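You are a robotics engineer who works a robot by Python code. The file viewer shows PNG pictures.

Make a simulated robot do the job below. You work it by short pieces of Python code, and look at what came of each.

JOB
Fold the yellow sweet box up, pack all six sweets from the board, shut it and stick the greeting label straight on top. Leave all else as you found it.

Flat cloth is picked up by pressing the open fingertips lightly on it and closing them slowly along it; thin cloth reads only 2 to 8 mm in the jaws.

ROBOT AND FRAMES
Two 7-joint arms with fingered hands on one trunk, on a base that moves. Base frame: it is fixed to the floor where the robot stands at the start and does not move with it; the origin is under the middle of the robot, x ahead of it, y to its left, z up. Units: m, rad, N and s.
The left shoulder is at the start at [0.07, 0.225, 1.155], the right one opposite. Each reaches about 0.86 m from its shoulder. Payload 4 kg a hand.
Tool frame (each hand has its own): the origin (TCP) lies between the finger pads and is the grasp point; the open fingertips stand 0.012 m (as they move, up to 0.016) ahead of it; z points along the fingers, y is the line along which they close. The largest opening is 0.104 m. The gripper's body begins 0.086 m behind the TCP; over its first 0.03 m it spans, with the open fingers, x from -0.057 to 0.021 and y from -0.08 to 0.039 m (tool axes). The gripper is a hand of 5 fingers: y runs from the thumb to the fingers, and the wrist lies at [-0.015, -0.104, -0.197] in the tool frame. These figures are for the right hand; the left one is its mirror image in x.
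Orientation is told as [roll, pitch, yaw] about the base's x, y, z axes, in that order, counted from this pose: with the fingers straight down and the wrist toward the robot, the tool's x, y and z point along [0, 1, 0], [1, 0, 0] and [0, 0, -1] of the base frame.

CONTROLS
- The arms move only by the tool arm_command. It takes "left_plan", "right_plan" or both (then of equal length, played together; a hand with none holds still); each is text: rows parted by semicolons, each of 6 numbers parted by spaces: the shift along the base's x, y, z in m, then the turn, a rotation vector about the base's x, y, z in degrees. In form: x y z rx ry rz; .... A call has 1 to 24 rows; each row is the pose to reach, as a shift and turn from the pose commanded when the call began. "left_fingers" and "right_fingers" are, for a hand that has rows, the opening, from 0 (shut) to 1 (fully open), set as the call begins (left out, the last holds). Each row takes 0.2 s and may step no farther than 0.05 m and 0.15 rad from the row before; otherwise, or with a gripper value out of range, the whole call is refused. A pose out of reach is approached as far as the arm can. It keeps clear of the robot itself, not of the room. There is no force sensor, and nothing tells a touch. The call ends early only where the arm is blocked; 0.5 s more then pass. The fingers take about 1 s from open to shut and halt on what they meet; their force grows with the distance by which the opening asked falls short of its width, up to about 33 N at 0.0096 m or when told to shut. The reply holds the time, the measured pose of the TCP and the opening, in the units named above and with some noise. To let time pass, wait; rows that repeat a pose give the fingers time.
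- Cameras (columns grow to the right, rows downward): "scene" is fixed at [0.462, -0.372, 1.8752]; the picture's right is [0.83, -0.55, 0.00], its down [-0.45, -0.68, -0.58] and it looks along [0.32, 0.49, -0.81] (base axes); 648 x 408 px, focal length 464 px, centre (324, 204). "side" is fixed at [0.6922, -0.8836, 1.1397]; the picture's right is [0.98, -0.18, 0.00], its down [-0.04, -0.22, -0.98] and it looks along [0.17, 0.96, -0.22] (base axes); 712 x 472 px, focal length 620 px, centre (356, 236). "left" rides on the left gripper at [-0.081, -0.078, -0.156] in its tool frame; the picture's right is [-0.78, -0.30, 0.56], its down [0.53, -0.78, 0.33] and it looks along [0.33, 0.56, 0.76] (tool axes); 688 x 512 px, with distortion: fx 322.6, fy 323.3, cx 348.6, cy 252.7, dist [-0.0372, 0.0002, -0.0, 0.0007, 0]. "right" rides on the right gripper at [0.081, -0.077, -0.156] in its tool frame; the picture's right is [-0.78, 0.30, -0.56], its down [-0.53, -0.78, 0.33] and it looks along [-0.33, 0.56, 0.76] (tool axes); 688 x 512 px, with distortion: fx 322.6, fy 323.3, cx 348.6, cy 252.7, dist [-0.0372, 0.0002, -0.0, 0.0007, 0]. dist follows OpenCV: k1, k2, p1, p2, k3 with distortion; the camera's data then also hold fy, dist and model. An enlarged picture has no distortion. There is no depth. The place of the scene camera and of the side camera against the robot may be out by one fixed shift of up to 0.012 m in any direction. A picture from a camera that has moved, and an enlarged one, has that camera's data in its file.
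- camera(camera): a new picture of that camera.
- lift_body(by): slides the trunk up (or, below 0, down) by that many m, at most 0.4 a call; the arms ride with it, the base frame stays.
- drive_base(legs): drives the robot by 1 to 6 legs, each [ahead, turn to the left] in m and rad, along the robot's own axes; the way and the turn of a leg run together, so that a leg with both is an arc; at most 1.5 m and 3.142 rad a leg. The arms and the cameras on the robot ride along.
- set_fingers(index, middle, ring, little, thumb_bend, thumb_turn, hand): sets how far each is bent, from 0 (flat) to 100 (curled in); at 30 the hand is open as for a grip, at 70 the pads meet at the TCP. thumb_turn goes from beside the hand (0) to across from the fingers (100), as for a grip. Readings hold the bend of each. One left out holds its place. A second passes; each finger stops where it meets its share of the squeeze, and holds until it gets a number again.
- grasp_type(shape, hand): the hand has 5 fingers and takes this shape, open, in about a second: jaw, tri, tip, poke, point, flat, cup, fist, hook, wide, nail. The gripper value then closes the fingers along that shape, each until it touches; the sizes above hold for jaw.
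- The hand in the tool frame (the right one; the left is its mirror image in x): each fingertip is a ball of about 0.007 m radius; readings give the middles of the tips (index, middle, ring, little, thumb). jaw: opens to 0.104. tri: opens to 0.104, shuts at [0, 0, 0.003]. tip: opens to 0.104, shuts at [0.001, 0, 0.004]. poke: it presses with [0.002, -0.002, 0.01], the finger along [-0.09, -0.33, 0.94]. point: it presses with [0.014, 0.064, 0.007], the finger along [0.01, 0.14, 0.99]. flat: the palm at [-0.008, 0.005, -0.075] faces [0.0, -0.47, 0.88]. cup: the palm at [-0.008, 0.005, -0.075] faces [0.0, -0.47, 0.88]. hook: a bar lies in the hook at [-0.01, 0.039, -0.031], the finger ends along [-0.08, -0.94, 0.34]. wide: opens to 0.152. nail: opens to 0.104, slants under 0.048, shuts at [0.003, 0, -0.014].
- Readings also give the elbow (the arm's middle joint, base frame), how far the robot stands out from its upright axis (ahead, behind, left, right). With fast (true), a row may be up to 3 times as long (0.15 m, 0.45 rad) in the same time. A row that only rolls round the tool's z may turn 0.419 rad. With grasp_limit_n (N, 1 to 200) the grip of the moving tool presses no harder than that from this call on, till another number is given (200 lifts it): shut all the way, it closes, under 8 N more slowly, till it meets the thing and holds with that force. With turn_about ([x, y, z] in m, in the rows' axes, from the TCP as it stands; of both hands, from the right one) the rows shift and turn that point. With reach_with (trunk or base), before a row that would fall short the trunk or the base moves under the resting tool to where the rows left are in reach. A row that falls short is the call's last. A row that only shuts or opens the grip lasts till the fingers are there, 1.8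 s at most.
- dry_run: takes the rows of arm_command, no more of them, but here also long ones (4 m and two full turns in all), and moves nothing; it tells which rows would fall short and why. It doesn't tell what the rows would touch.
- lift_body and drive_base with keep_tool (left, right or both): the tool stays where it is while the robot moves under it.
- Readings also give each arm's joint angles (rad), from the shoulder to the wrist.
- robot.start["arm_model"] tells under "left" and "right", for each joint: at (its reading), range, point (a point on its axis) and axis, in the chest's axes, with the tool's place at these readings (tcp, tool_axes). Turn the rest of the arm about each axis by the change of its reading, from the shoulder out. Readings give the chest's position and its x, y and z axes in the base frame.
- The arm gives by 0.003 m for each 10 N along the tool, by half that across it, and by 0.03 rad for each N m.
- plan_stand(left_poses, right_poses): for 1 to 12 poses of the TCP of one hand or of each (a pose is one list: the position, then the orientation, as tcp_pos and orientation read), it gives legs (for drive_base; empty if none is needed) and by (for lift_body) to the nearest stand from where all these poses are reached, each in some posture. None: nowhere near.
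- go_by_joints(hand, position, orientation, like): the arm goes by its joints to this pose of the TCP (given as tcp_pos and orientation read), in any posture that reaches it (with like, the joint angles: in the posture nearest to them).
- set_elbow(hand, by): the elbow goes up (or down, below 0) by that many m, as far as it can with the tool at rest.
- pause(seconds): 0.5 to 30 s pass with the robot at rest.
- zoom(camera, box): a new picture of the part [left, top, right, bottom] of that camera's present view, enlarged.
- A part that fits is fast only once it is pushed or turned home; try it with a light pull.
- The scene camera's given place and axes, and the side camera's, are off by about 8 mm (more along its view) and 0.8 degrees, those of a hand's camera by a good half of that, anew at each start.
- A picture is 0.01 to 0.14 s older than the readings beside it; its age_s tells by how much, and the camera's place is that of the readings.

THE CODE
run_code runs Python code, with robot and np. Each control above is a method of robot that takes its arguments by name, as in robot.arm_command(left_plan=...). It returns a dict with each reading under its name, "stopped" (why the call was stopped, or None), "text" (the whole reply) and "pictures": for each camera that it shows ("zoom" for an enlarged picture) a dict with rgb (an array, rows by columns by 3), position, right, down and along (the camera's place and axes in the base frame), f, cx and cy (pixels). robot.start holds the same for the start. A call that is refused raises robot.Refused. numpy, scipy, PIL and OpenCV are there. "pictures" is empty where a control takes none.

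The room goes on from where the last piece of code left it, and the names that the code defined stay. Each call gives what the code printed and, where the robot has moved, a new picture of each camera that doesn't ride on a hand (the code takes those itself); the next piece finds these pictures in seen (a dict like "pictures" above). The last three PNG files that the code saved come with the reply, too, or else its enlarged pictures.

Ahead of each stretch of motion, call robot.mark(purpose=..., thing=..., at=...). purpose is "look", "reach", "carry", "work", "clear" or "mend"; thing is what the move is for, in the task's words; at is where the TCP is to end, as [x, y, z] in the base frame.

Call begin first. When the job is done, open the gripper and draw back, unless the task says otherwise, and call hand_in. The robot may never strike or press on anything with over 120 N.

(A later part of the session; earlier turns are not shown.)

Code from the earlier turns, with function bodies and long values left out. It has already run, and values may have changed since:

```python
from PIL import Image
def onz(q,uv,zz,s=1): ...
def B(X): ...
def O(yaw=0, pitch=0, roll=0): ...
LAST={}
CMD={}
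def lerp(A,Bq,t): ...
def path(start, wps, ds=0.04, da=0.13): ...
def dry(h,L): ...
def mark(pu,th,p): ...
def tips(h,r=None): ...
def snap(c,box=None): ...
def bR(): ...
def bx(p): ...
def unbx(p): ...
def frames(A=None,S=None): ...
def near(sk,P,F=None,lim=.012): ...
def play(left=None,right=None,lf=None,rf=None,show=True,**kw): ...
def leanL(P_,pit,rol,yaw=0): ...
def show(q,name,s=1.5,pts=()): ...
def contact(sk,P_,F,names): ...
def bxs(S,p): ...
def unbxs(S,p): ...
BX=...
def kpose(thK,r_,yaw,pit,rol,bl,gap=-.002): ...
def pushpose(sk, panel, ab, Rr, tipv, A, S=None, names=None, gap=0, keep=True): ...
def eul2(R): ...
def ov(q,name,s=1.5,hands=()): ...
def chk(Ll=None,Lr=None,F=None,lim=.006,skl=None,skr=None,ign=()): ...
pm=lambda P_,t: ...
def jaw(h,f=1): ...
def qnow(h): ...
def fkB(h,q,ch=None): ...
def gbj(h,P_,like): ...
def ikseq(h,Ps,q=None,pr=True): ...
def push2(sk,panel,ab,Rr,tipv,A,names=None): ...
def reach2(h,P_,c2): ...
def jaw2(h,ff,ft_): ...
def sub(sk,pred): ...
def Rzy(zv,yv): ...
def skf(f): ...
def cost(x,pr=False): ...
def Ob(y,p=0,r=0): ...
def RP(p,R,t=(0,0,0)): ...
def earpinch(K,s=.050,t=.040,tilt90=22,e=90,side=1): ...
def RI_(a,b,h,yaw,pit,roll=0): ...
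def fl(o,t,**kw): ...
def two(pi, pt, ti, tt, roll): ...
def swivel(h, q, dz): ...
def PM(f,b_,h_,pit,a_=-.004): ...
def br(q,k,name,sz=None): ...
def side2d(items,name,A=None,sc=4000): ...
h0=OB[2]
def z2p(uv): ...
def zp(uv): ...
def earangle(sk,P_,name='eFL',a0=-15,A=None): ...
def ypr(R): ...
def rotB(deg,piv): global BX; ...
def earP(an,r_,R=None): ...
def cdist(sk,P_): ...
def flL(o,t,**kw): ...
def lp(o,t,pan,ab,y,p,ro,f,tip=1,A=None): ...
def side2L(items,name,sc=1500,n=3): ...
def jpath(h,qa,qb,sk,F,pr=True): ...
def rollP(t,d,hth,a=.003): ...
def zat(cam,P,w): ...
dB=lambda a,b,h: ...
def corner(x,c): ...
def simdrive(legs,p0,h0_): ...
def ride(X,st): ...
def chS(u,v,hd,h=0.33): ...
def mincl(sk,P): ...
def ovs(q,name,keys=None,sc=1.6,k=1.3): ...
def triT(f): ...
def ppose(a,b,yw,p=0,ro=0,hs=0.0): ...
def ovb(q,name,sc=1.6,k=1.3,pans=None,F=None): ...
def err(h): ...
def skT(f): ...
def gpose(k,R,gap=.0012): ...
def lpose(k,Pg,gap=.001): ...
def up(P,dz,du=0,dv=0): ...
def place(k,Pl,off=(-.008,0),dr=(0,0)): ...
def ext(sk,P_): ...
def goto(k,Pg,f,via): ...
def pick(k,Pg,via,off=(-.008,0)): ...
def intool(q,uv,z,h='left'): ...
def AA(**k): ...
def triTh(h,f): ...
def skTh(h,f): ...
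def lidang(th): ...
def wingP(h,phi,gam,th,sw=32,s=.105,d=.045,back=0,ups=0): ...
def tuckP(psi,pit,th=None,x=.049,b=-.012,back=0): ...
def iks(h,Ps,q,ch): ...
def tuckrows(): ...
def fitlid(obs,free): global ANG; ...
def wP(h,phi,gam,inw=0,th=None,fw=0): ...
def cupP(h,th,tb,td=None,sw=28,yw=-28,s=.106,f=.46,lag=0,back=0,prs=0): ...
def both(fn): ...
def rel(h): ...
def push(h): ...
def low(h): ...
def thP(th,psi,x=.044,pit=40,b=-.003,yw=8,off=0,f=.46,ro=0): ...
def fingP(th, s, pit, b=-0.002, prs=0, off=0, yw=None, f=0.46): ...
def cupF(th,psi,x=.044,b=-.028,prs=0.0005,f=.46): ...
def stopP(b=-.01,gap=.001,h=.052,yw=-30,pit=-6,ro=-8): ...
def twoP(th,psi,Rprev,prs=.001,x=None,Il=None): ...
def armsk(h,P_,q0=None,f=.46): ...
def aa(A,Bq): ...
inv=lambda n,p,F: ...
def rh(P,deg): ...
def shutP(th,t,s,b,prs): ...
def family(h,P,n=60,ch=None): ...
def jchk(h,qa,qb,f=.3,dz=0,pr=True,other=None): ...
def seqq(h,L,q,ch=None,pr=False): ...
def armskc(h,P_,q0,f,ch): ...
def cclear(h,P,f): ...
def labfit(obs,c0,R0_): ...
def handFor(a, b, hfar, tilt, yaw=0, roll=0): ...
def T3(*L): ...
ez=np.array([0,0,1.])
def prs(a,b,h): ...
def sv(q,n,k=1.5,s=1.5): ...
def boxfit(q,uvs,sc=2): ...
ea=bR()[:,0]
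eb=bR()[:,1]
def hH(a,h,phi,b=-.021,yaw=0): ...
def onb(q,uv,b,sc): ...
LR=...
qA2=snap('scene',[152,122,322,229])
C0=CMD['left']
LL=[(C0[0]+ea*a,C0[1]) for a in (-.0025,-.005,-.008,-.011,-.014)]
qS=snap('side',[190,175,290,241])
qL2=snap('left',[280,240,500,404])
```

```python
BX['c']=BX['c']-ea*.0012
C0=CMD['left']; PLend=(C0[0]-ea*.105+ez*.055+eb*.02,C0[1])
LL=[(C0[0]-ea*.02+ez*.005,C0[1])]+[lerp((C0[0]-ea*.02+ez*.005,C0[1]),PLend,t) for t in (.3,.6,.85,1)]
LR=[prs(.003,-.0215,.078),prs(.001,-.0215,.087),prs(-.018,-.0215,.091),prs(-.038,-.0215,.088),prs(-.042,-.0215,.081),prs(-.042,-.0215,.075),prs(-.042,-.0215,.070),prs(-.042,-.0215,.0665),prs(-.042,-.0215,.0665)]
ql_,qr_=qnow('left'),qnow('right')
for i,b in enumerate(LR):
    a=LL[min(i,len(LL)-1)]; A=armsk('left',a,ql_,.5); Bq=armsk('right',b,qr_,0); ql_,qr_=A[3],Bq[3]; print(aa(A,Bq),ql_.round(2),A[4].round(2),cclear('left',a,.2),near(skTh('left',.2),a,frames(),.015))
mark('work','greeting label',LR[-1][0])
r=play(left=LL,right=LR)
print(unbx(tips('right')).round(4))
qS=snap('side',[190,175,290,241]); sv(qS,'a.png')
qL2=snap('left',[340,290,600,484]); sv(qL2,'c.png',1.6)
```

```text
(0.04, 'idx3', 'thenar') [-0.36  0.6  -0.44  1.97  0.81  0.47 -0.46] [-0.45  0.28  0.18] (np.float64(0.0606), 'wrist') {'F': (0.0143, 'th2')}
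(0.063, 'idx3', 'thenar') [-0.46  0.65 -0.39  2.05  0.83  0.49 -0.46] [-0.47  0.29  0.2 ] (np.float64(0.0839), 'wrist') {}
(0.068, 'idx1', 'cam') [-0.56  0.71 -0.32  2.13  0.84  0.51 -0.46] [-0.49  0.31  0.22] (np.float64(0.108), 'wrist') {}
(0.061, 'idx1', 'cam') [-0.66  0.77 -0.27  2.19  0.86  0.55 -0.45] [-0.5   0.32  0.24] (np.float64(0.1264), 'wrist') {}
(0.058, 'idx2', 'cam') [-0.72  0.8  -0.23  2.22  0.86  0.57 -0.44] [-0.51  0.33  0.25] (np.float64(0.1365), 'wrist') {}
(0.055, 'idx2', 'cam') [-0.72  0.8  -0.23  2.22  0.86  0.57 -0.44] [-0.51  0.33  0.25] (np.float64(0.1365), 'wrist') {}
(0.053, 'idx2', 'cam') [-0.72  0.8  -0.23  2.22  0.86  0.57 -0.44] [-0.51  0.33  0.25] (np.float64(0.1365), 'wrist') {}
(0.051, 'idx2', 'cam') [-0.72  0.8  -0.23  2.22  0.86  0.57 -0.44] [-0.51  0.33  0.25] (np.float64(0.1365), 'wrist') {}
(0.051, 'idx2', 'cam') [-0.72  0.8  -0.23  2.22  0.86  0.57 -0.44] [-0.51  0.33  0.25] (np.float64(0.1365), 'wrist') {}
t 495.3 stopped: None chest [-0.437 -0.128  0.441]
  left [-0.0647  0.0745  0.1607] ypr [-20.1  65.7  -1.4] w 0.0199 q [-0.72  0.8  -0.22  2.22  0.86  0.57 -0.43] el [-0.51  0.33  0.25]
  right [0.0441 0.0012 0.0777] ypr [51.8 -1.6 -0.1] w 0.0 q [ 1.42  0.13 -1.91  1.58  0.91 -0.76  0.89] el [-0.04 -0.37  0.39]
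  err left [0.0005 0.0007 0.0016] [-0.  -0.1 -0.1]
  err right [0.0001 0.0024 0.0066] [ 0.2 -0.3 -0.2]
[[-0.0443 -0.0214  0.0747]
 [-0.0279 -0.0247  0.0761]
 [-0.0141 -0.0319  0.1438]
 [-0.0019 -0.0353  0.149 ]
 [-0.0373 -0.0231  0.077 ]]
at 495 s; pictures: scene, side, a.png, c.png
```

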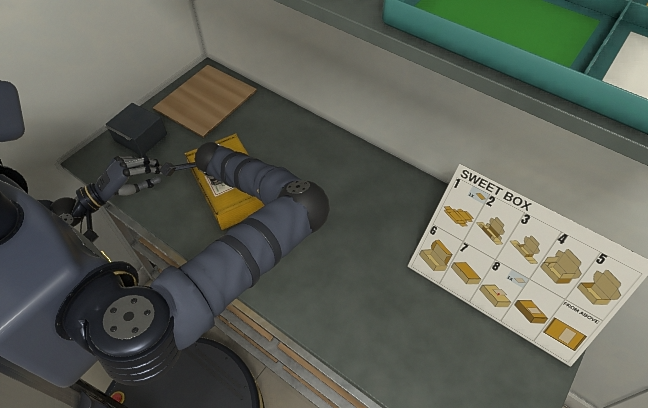

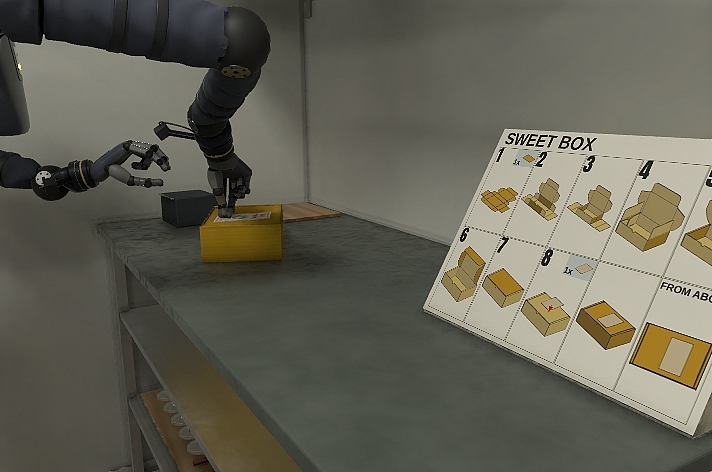

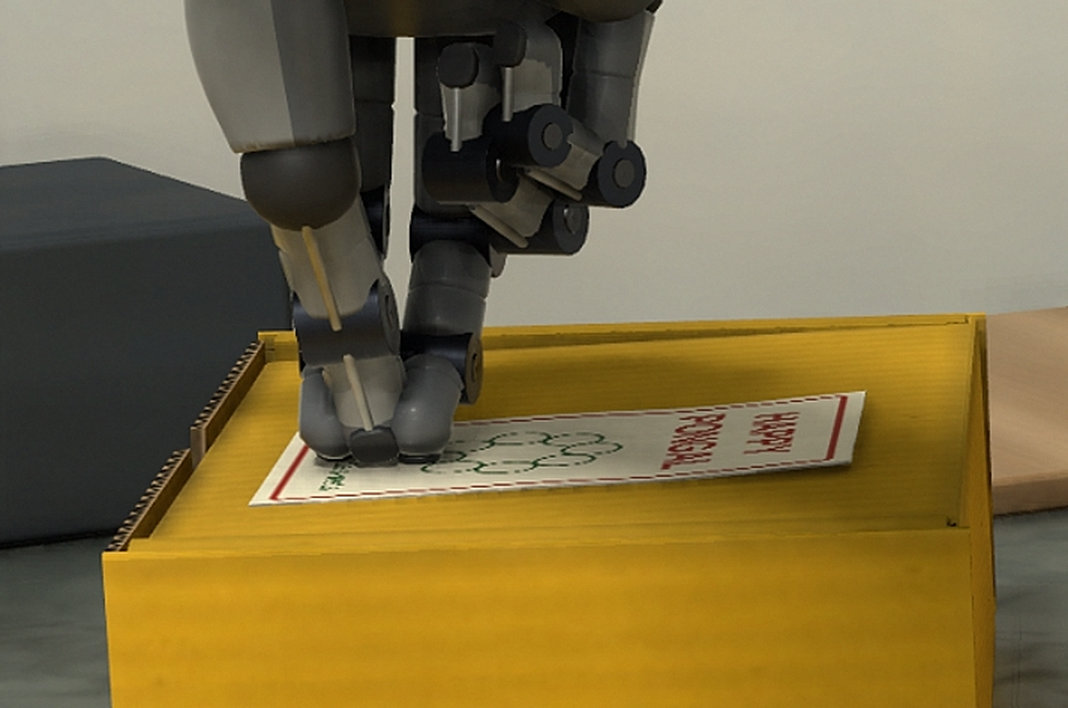

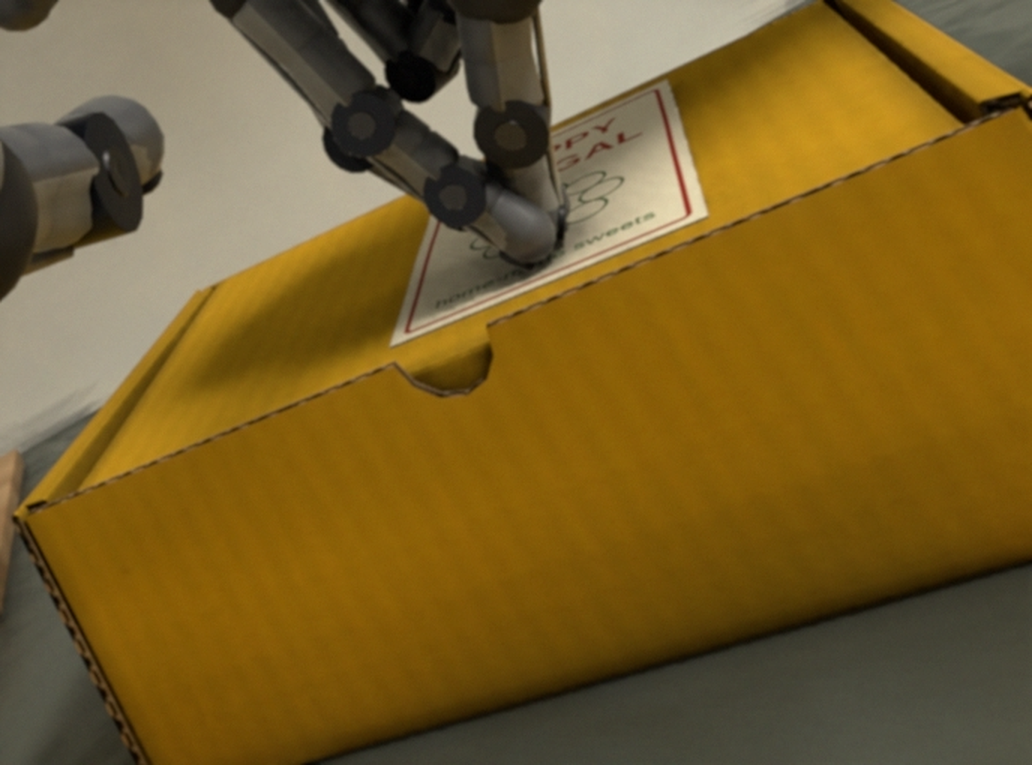

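```python
LR=[prs(-.042,-.0215,.076),prs(-.038,-.0215,.087),prs(.002,-.0215,.093),prs(.039,-.0215,.090),prs(.045,-.0215,.083),prs(.045,-.0215,.077),prs(.045,-.0215,.072),prs(.045,-.0215,.069),prs(.045,-.0215,.069)]
mark('work','greeting label',LR[-1][0])
r=play(right=LR)
print(unbx(tips('right')).round(4))
qS=snap('side',[190,175,290,241]); sv(qS,'a.png')
qL2=snap('left',[340,290,600,484]); sv(qL2,'c.png',1.6)
```

```text
t 497.3 stopped: None chest [-0.437 -0.127  0.441]
  left [-0.065  0.075  0.161] ypr [-20.1  65.7  -1.4] w 0.0199 q [-0.72  0.81 -0.23  2.22  0.88  0.57 -0.44] el [-0.51  0.33  0.25]
  right [ 0.1242 -0.0332  0.0814] ypr [51.9 -1.6  0. ] w 0.0 q [ 1.46  0.16 -1.93  1.35  1.22 -0.62  0.52] el [-0.04 -0.38  0.4 ]
  err right [0.0004 0.0026 0.0078] [ 0.3 -0.2 -0.1]
[[ 0.0429 -0.021   0.0784]
 [ 0.0593 -0.0244  0.0798]
 [ 0.0732 -0.0315  0.1475]
 [ 0.0854 -0.035   0.1526]
 [ 0.0499 -0.0228  0.0807]]
at 497 s; pictures: scene, side, a.png, c.png
```

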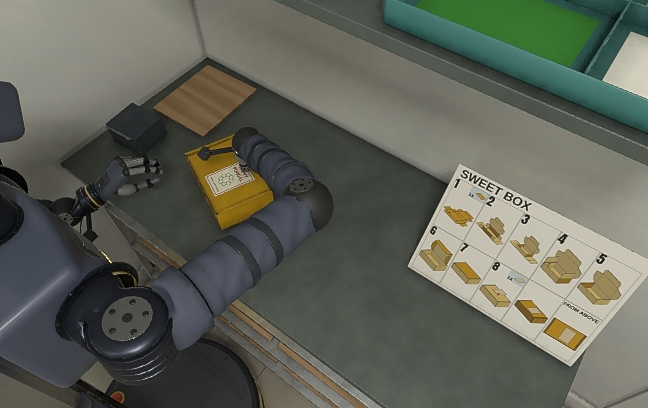

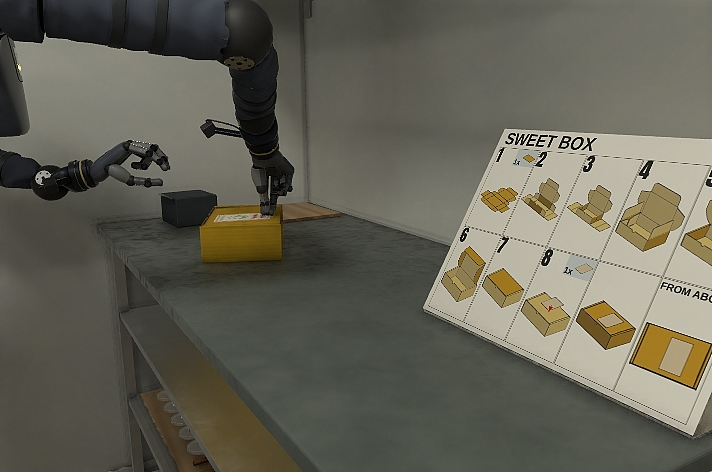

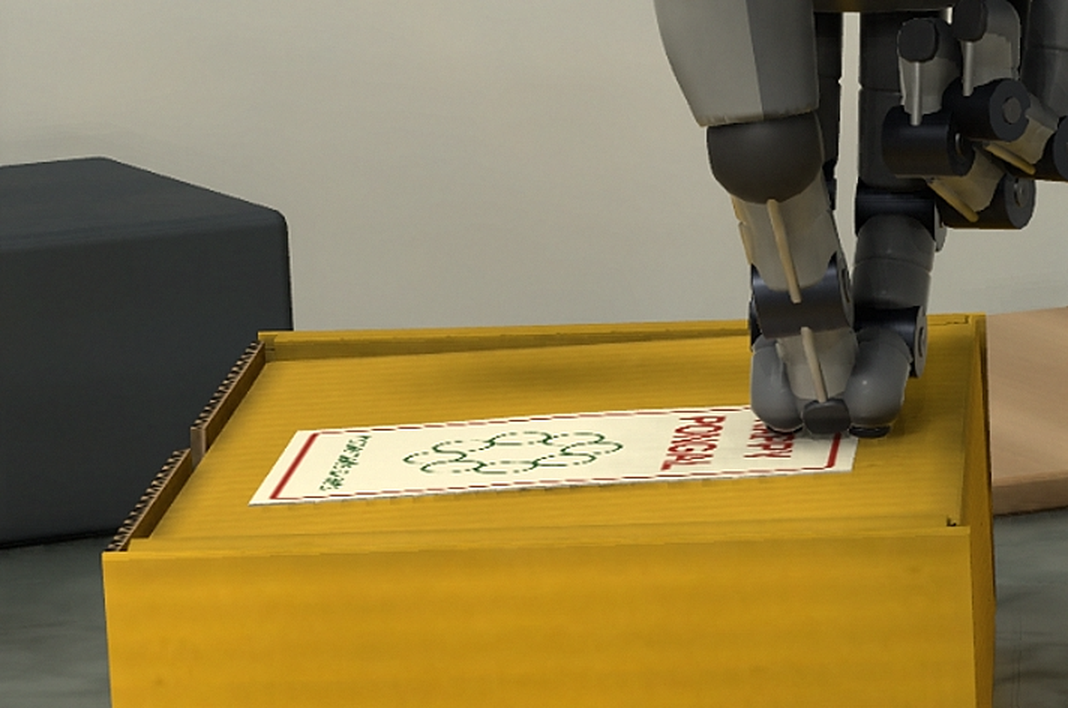

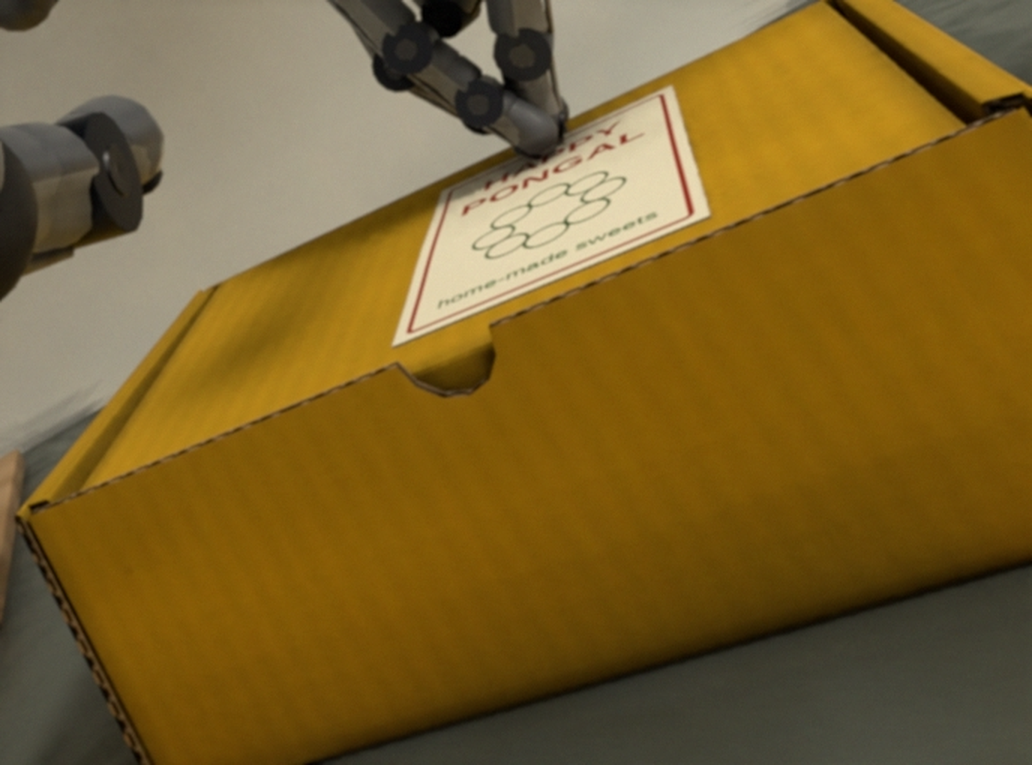

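```python
LR=[prs(.045,-.0215,.079),prs(.040,-.0215,.089),prs(.006,-.0215,.089),prs(0,-.0215,.081),prs(0,-.0215,.075),prs(0,-.0215,.070),prs(0,-.0215,.0675),prs(0,-.0215,.0675)]
mark('work','greeting label',LR[-1][0])
r=play(right=LR)
qS=snap('side',[190,175,290,241]); sv(qS,'a.png')
# plan the drawing back
PRe=(bx([-.02,-.20,.21]),O(35,8,0))
LR2=[prs(0,-.0215,.080),prs(0,-.0235,.100)]; LR2+=path(LR2[-1],[(LR2[-1][0]+ez*.035-eb*.018,O(50,0,0),.04),PRe],ds=.04)
seqq('right',LR2,qnow('right'),None,True); dry('right',LR2)
```

```text
t 499.3 stopped: None chest [-0.438 -0.128  0.442]
  left [-0.0648  0.0749  0.1608] ypr [-20.1  65.7  -1.4] w 0.0199 q [-0.72  0.81 -0.23  2.22  0.87  0.58 -0.44] el [-0.51  0.33  0.25]
  right [ 0.0821 -0.0164  0.0796] ypr [51.9 -1.6 -0.1] w 0.0 q [ 1.45  0.14 -1.93  1.48  1.04 -0.67  0.74] el [-0.04 -0.38  0.39]
  err right [-0.0004  0.0015  0.0075] [ 0.2 -0.3 -0.1]
    [ 0.082 -0.018  0.085] [52. -2.  0.] [ 1.46  0.15 -1.93  1.49  1.06 -0.68  0.73] 0.0 [-0.04 -0.38  0.4 ]
    [ 0.082 -0.02   0.105] [52. -2.  0.] [ 1.5   0.17 -1.91  1.53  1.1  -0.71  0.73] 0.0 [-0.04 -0.39  0.41]
    [ 0.075 -0.036  0.14 ] [50. -0.  0.] [ 1.55  0.25 -1.88  1.67  1.04 -0.75  0.82] 0.0 [-0.04 -0.42  0.43]
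    [ 0.057 -0.063  0.154] [47.  2. -0.] [ 1.56  0.35 -1.86  1.83  0.93 -0.82  0.96] 0.0 [-0.05 -0.45  0.43]
    [ 0.04  -0.089  0.168] [44.  3. -0.] [ 1.57  0.45 -1.84  1.98  0.84 -0.89  1.07] 0.0 [-0.06 -0.48  0.44]
    [ 0.023 -0.115  0.182] [41.  5. -0.] [ 1.58  0.55 -1.83  2.11  0.77 -0.95  1.15] 0.0 [-0.08 -0.51  0.44]
    [ 0.006 -0.141  0.196] [38.  6. -0.] [ 1.58  0.65 -1.81  2.24  0.71 -1.01  1.23] 0.0 [-0.09 -0.53  0.44]
    [-0.011 -0.168  0.21 ] [35.  8.  0.] [ 1.6   0.75 -1.8   2.36  0.67 -1.07  1.28] 0.0 [-0.11 -0.56  0.44]
dry right 8 every row is in reach
at 499 s; pictures: scene, side, a.png
```

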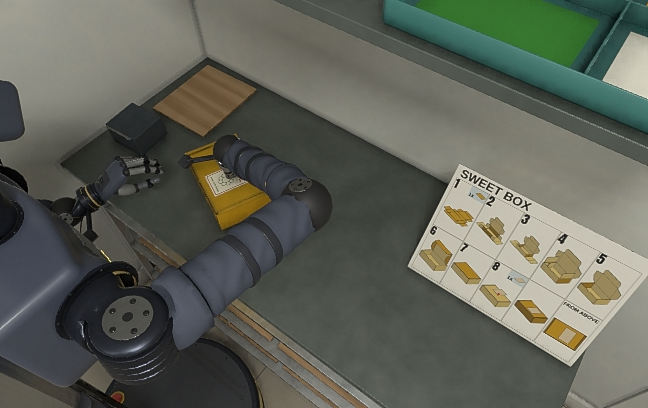

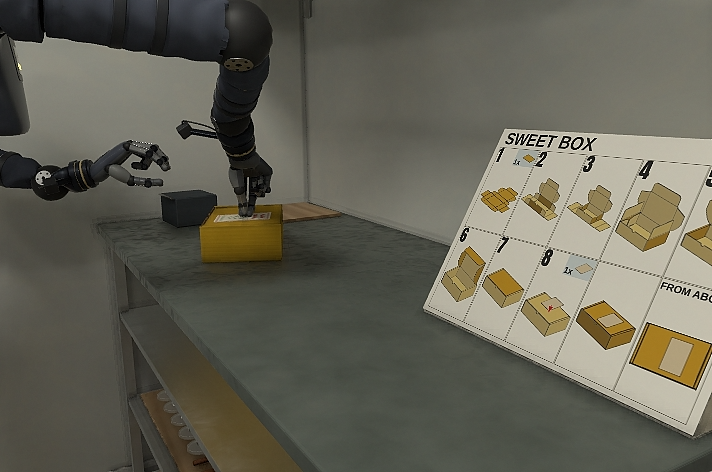

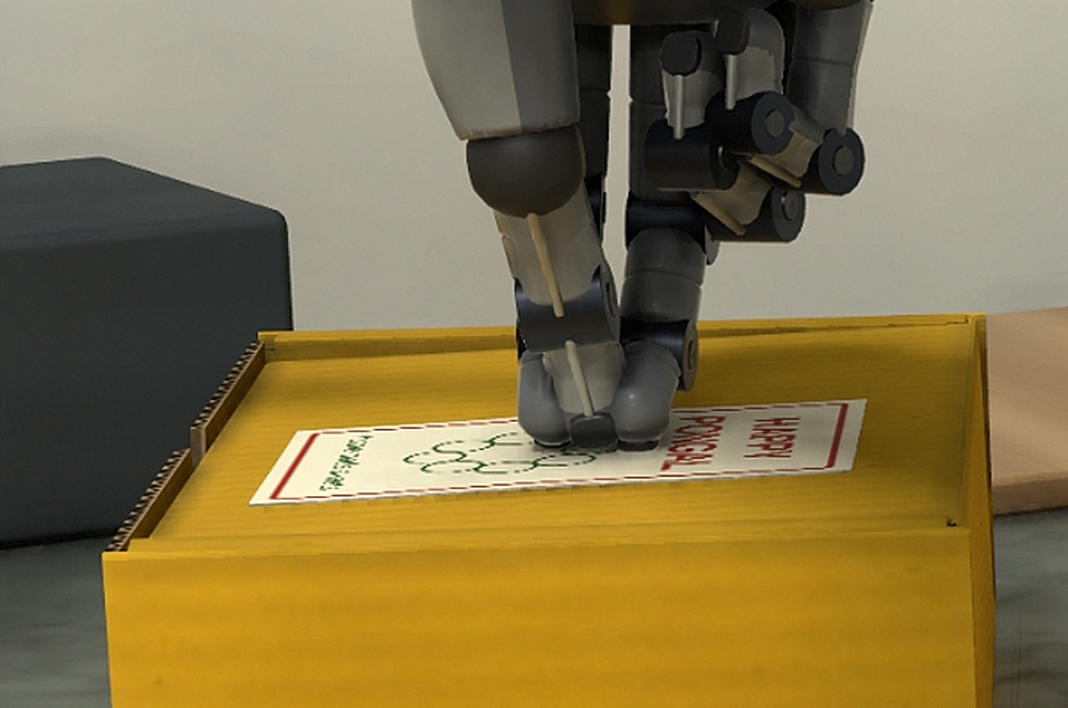

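```python
PRe=(np.array([.07,-.25,.21]),O(40,3,0))
A1=[prs(0,-.0215,.080),prs(0,-.0225,.102)]
A2=path(A1[-1],[(A1[-1][0]+ez*.035-eb*.018,O(50,-1,0),.04),PRe],ds=.042)
seqq('right',A1+A2,qnow('right'),None,True)
C0=CMD['left']; LL=[(C0[0]+(-ea*.02+ez*.01)*t,C0[1]) for t in np.linspace(1/len(A2),1,len(A2))]
print(cclear('left',LL[-1],1.0),near(skTh('left',1.0),LL[0],frames(),.05))
mark('clear','labelled sweet box',PRe[0])
r=play(right=A1,show=False)
r=play(left=LL,right=A2,lf=1.0,rf=1.0)
qS=snap('side',[190,175,290,241]); sv(qS,'a.png')
qA2=snap('scene',[152,122,322,229]); sv(qA2,'b.png',1.3,2)
qR2=snap('right'); sv(qR2,'c.png',1.3)
```

```text
[ 0.082 -0.018  0.085] [52. -2.  0.] [ 1.46  0.15 -1.93  1.49  1.06 -0.68  0.73] 0.0 [-0.04 -0.38  0.4 ]
    [ 0.082 -0.019  0.107] [52. -2.  0.] [ 1.51  0.17 -1.91  1.53  1.1  -0.71  0.73] 0.0 [-0.04 -0.39  0.41]
    [ 0.075 -0.035  0.142] [50. -1.  0.] [ 1.57  0.24 -1.88  1.65  1.08 -0.76  0.8 ] 0.0 [-0.04 -0.41  0.43]
    [ 0.074 -0.071  0.153] [48. -0. -0.] [ 1.59  0.35 -1.88  1.76  1.06 -0.77  0.83] 0.0 [-0.05 -0.45  0.44]
    [ 0.073 -0.107  0.164] [47.  0. -0.] [ 1.62  0.46 -1.88  1.85  1.04 -0.77  0.84] 0.0 [-0.06 -0.48  0.45]
    [ 0.072 -0.143  0.176] [45.  1. -0.] [ 1.65  0.57 -1.89  1.92  1.04 -0.77  0.83] 0.0 [-0.08 -0.51  0.46]
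    [ 0.072 -0.178  0.187] [43.  2. -0.] [ 1.68  0.69 -1.9   1.98  1.06 -0.76  0.8 ] 0.0 [-0.1  -0.55  0.46]
    [ 0.071 -0.214  0.199] [42.  2. -0.] [ 1.71  0.8  -1.91  2.03  1.09 -0.75  0.75] 0.0 [-0.12 -0.58  0.47]
    [ 0.07 -0.25  0.21] [40.  3. -0.] [ 1.74  0.91 -1.92  2.07  1.14 -0.74  0.67] 0.0 [-0.15 -0.6   0.47]
(np.float64(0.1085), 'th2') {}
t 502.9 stopped: None chest [-0.436 -0.127  0.443]
  left [-0.084   0.0807  0.1705] ypr [-20.   65.5  -1.4] w 0.0988 q [-0.83  0.84 -0.18  2.26  0.87  0.62 -0.44] el [-0.52  0.34  0.28]
  right [ 0.0686 -0.248   0.2115] ypr [40.1  3.  -0.2] w 0.1008 q [ 1.75  0.91 -1.92  2.08  1.13 -0.74  0.69] el [-0.15 -0.6   0.47]
  err left [-0.0004 -0.0011  0.0014] [0. 0. 0.]
  err right [-0.0014  0.002   0.0015] [-0.1 -0.1  0.1]
at 503 s; pictures: scene, side, a.png, b.png, c.png
```

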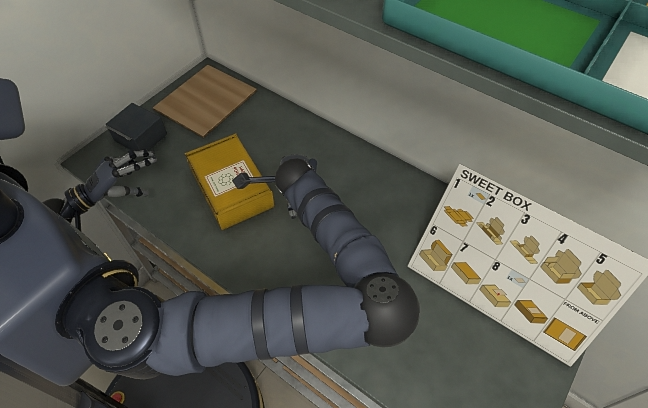

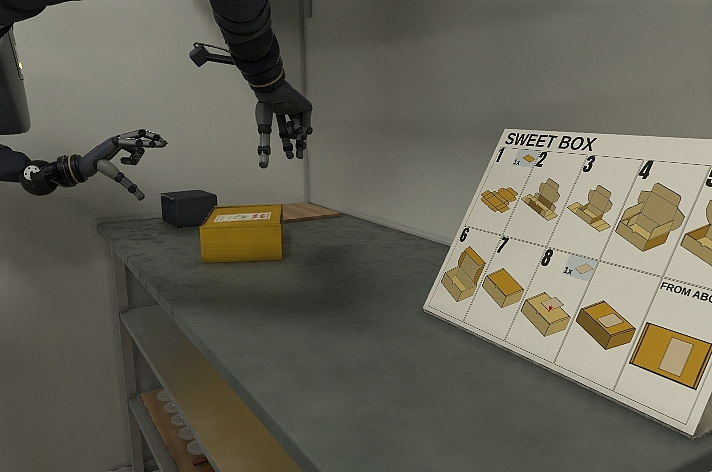

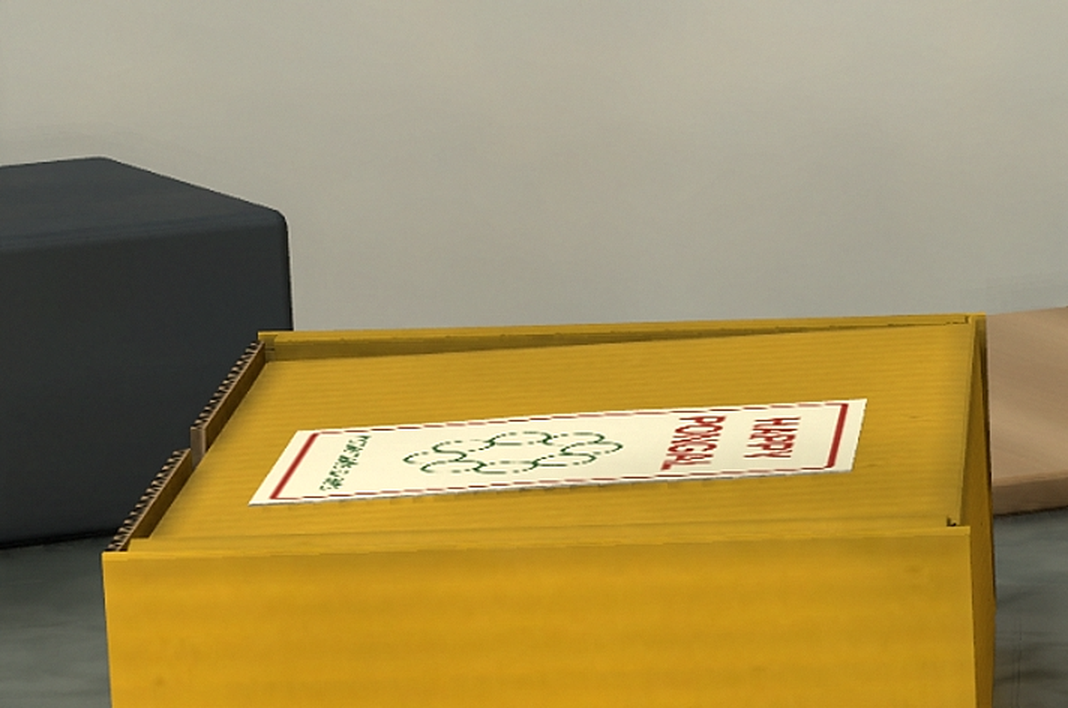

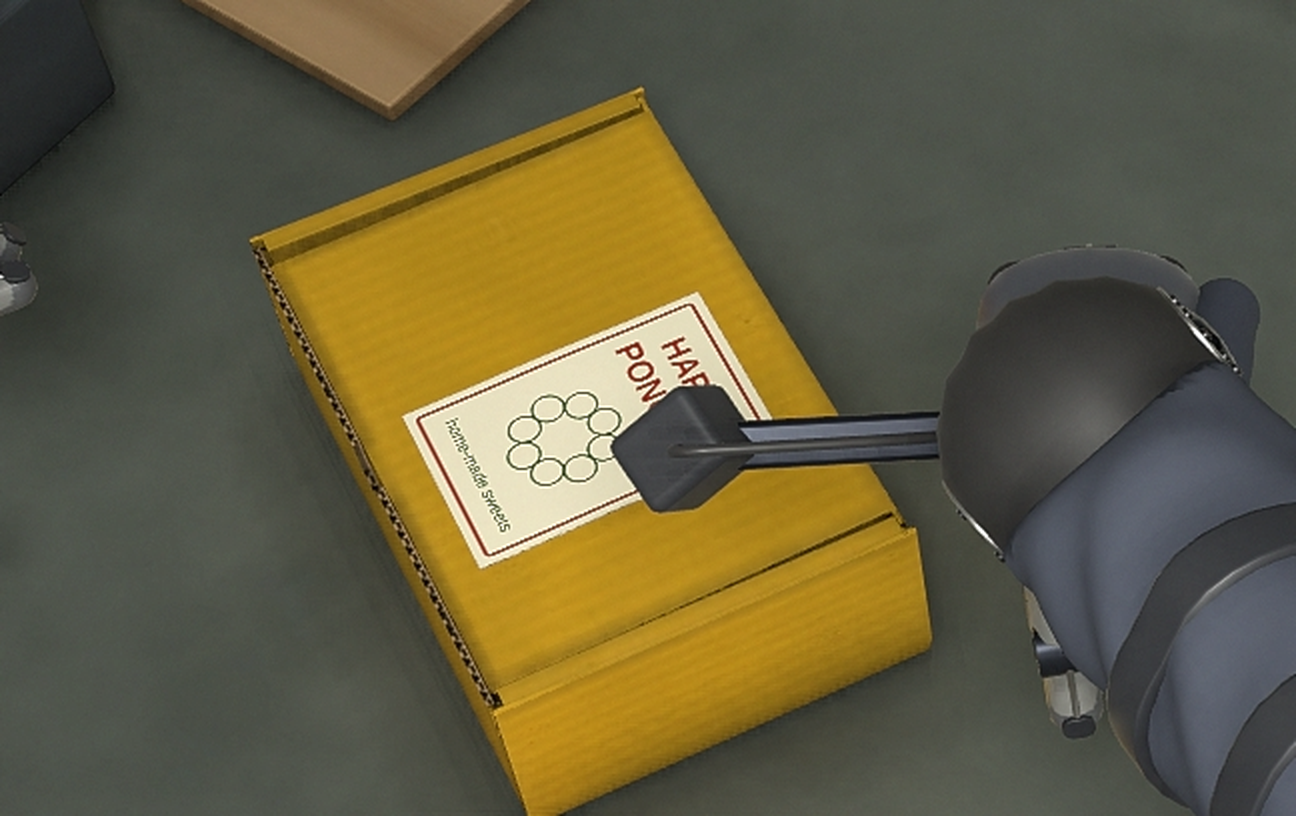

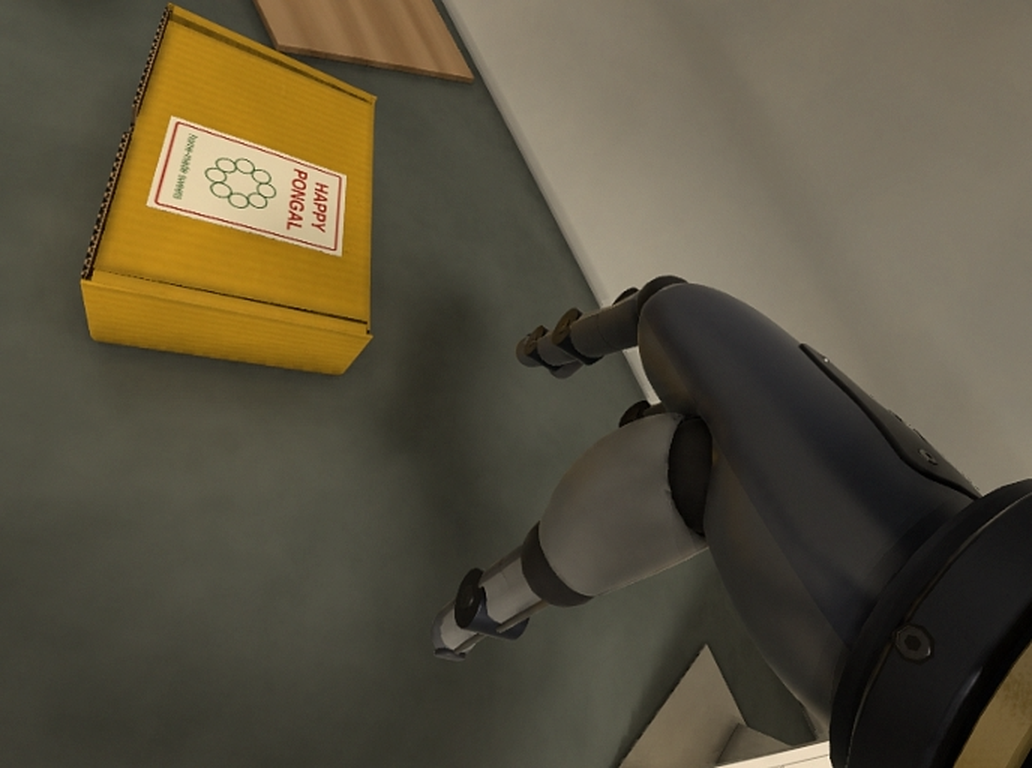

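```python
BX['c'],BX['th']=boxfit(qA2,[(249,240),(642,87),(916,527),(493,712)])
NL_,FL_,NR_=[unbx(B(onz(qA2,uv,h0+z,2))) for uv,z in [((402,415),.066),((698,292),.0695),((480,568),.066)]]
d1=FL_-NL_; d2=NL_-NR_
print('scene: long edge',round(np.degrees(np.arctan2(d1[1],d1[0])),2),'short edge',round(np.degrees(np.arctan2(-d2[0],d2[1])),2),'centre',((FL_+NR_)/2).round(4))
Cc=np.array([unbx(B(onz(qR2,uv,h0+z,1.5))) for uv,z in [((171,116),.066),((347,175),.0695),((341,256),.0695),((147,205),.066)]])
e1=(Cc[1]+Cc[2]-Cc[0]-Cc[3])/2; e2=(Cc[0]+Cc[1]-Cc[2]-Cc[3])/2; print('right cam',round(np.degrees(np.arctan2(e1[1],e1[0])),2),round(np.degrees(np.arctan2(-e2[0],e2[1])),2),Cc.mean(0).round(4))
s0=robot.start['pictures']; a=np.vstack([s0['scene']['rgb'],robot.camera(camera='scene')['pictures']['scene']['rgb']]); Image.fromarray(a).resize((972,1224),Image.LANCZOS).save('a.png')
a=np.vstack([s0['side']['rgb'],robot.camera(camera='side')['pictures']['side']['rgb']]); Image.fromarray(a).save('b.png')
sv(snap('right',[30,0,290,255]),'c.png',1.4)
```

```text
[0.0868 0.0081 0.0705] 0.1557 0.2369 -23.37 -23.38
scene: long edge -1.06 short edge -0.73 centre [-0.0018 -0.0208  0.0677]
right cam -0.53 -0.6 [-0.0008 -0.0213  0.0677]
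at 503 s; pictures: a.png, b.png, c.png
```

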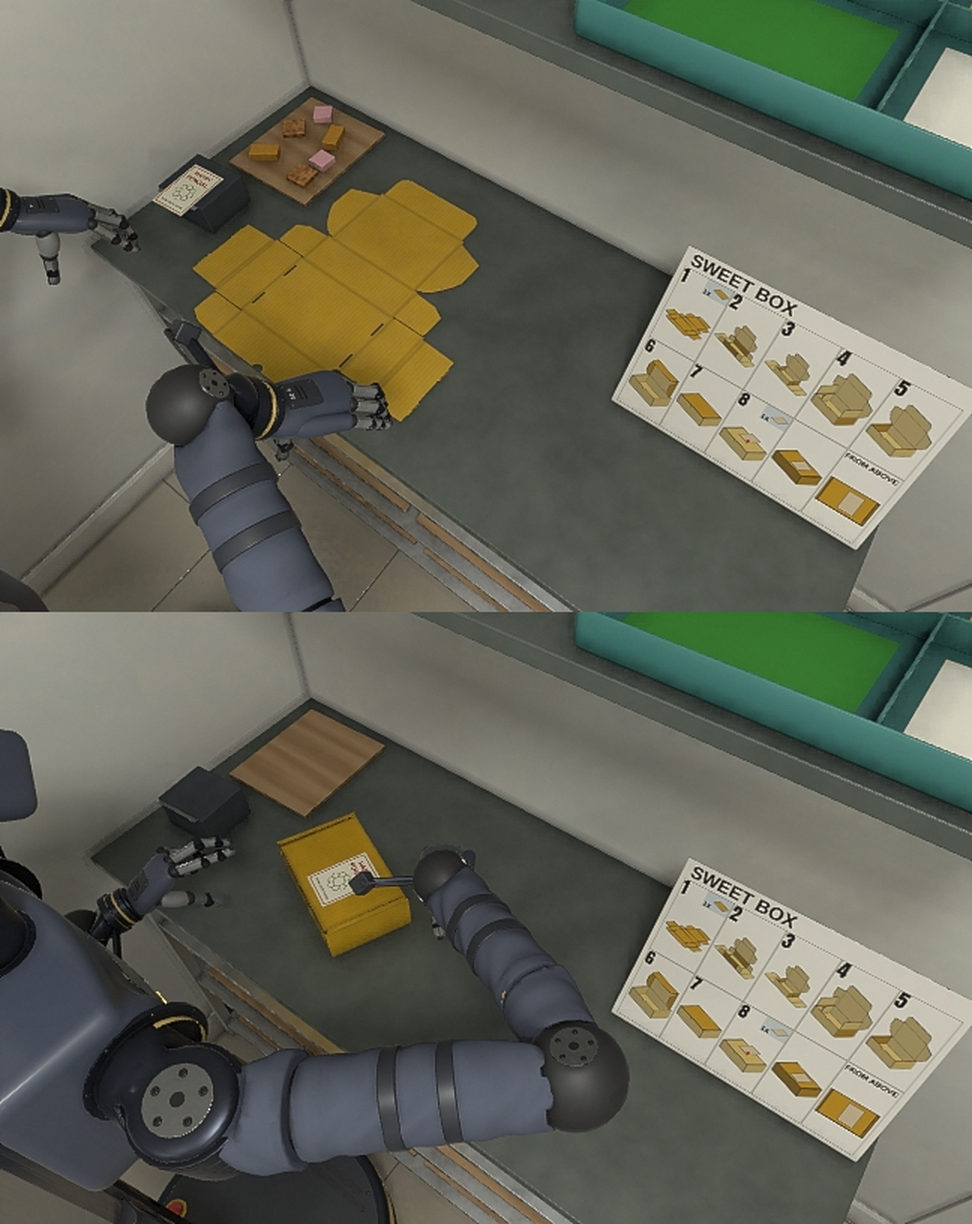

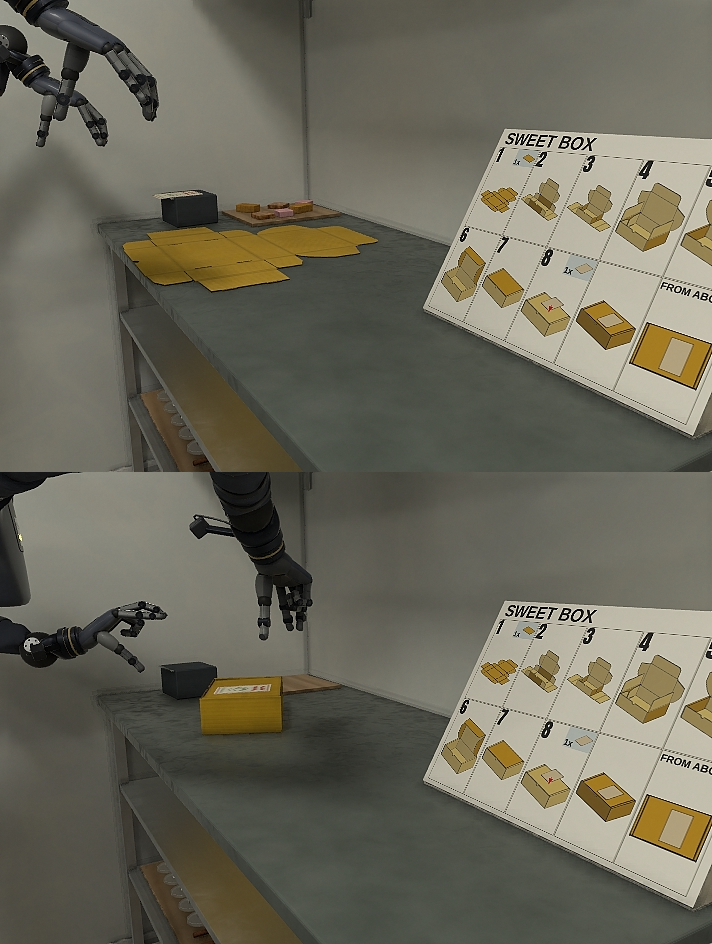

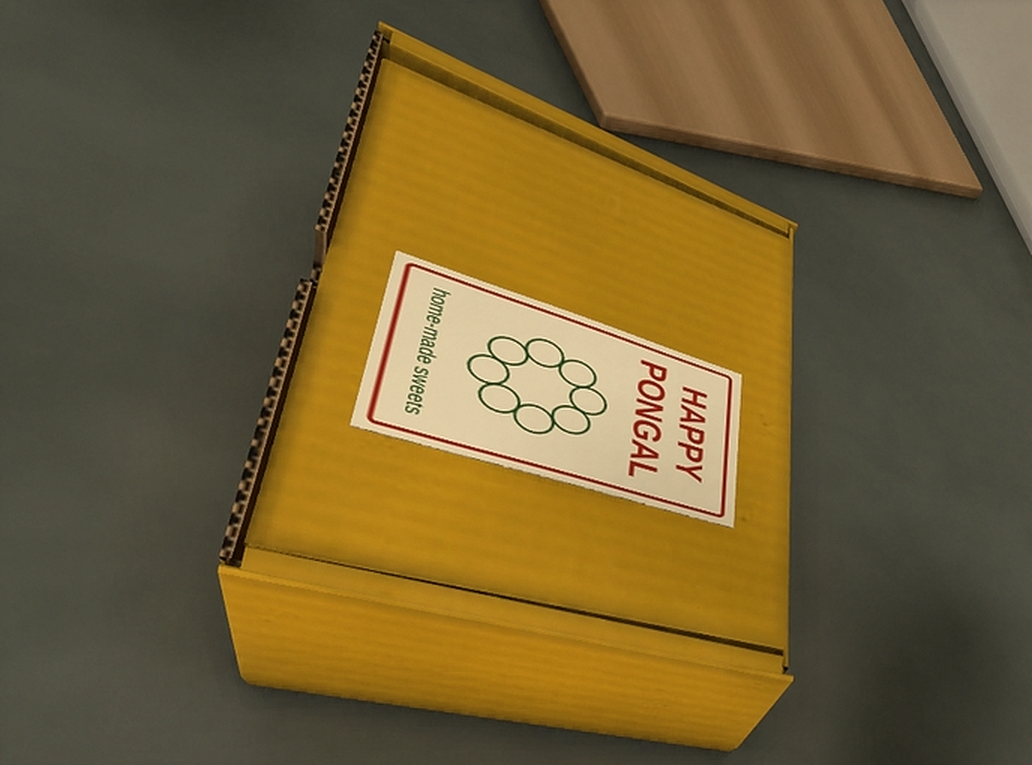

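Request:
hand_in()

```text
Handed in.
```

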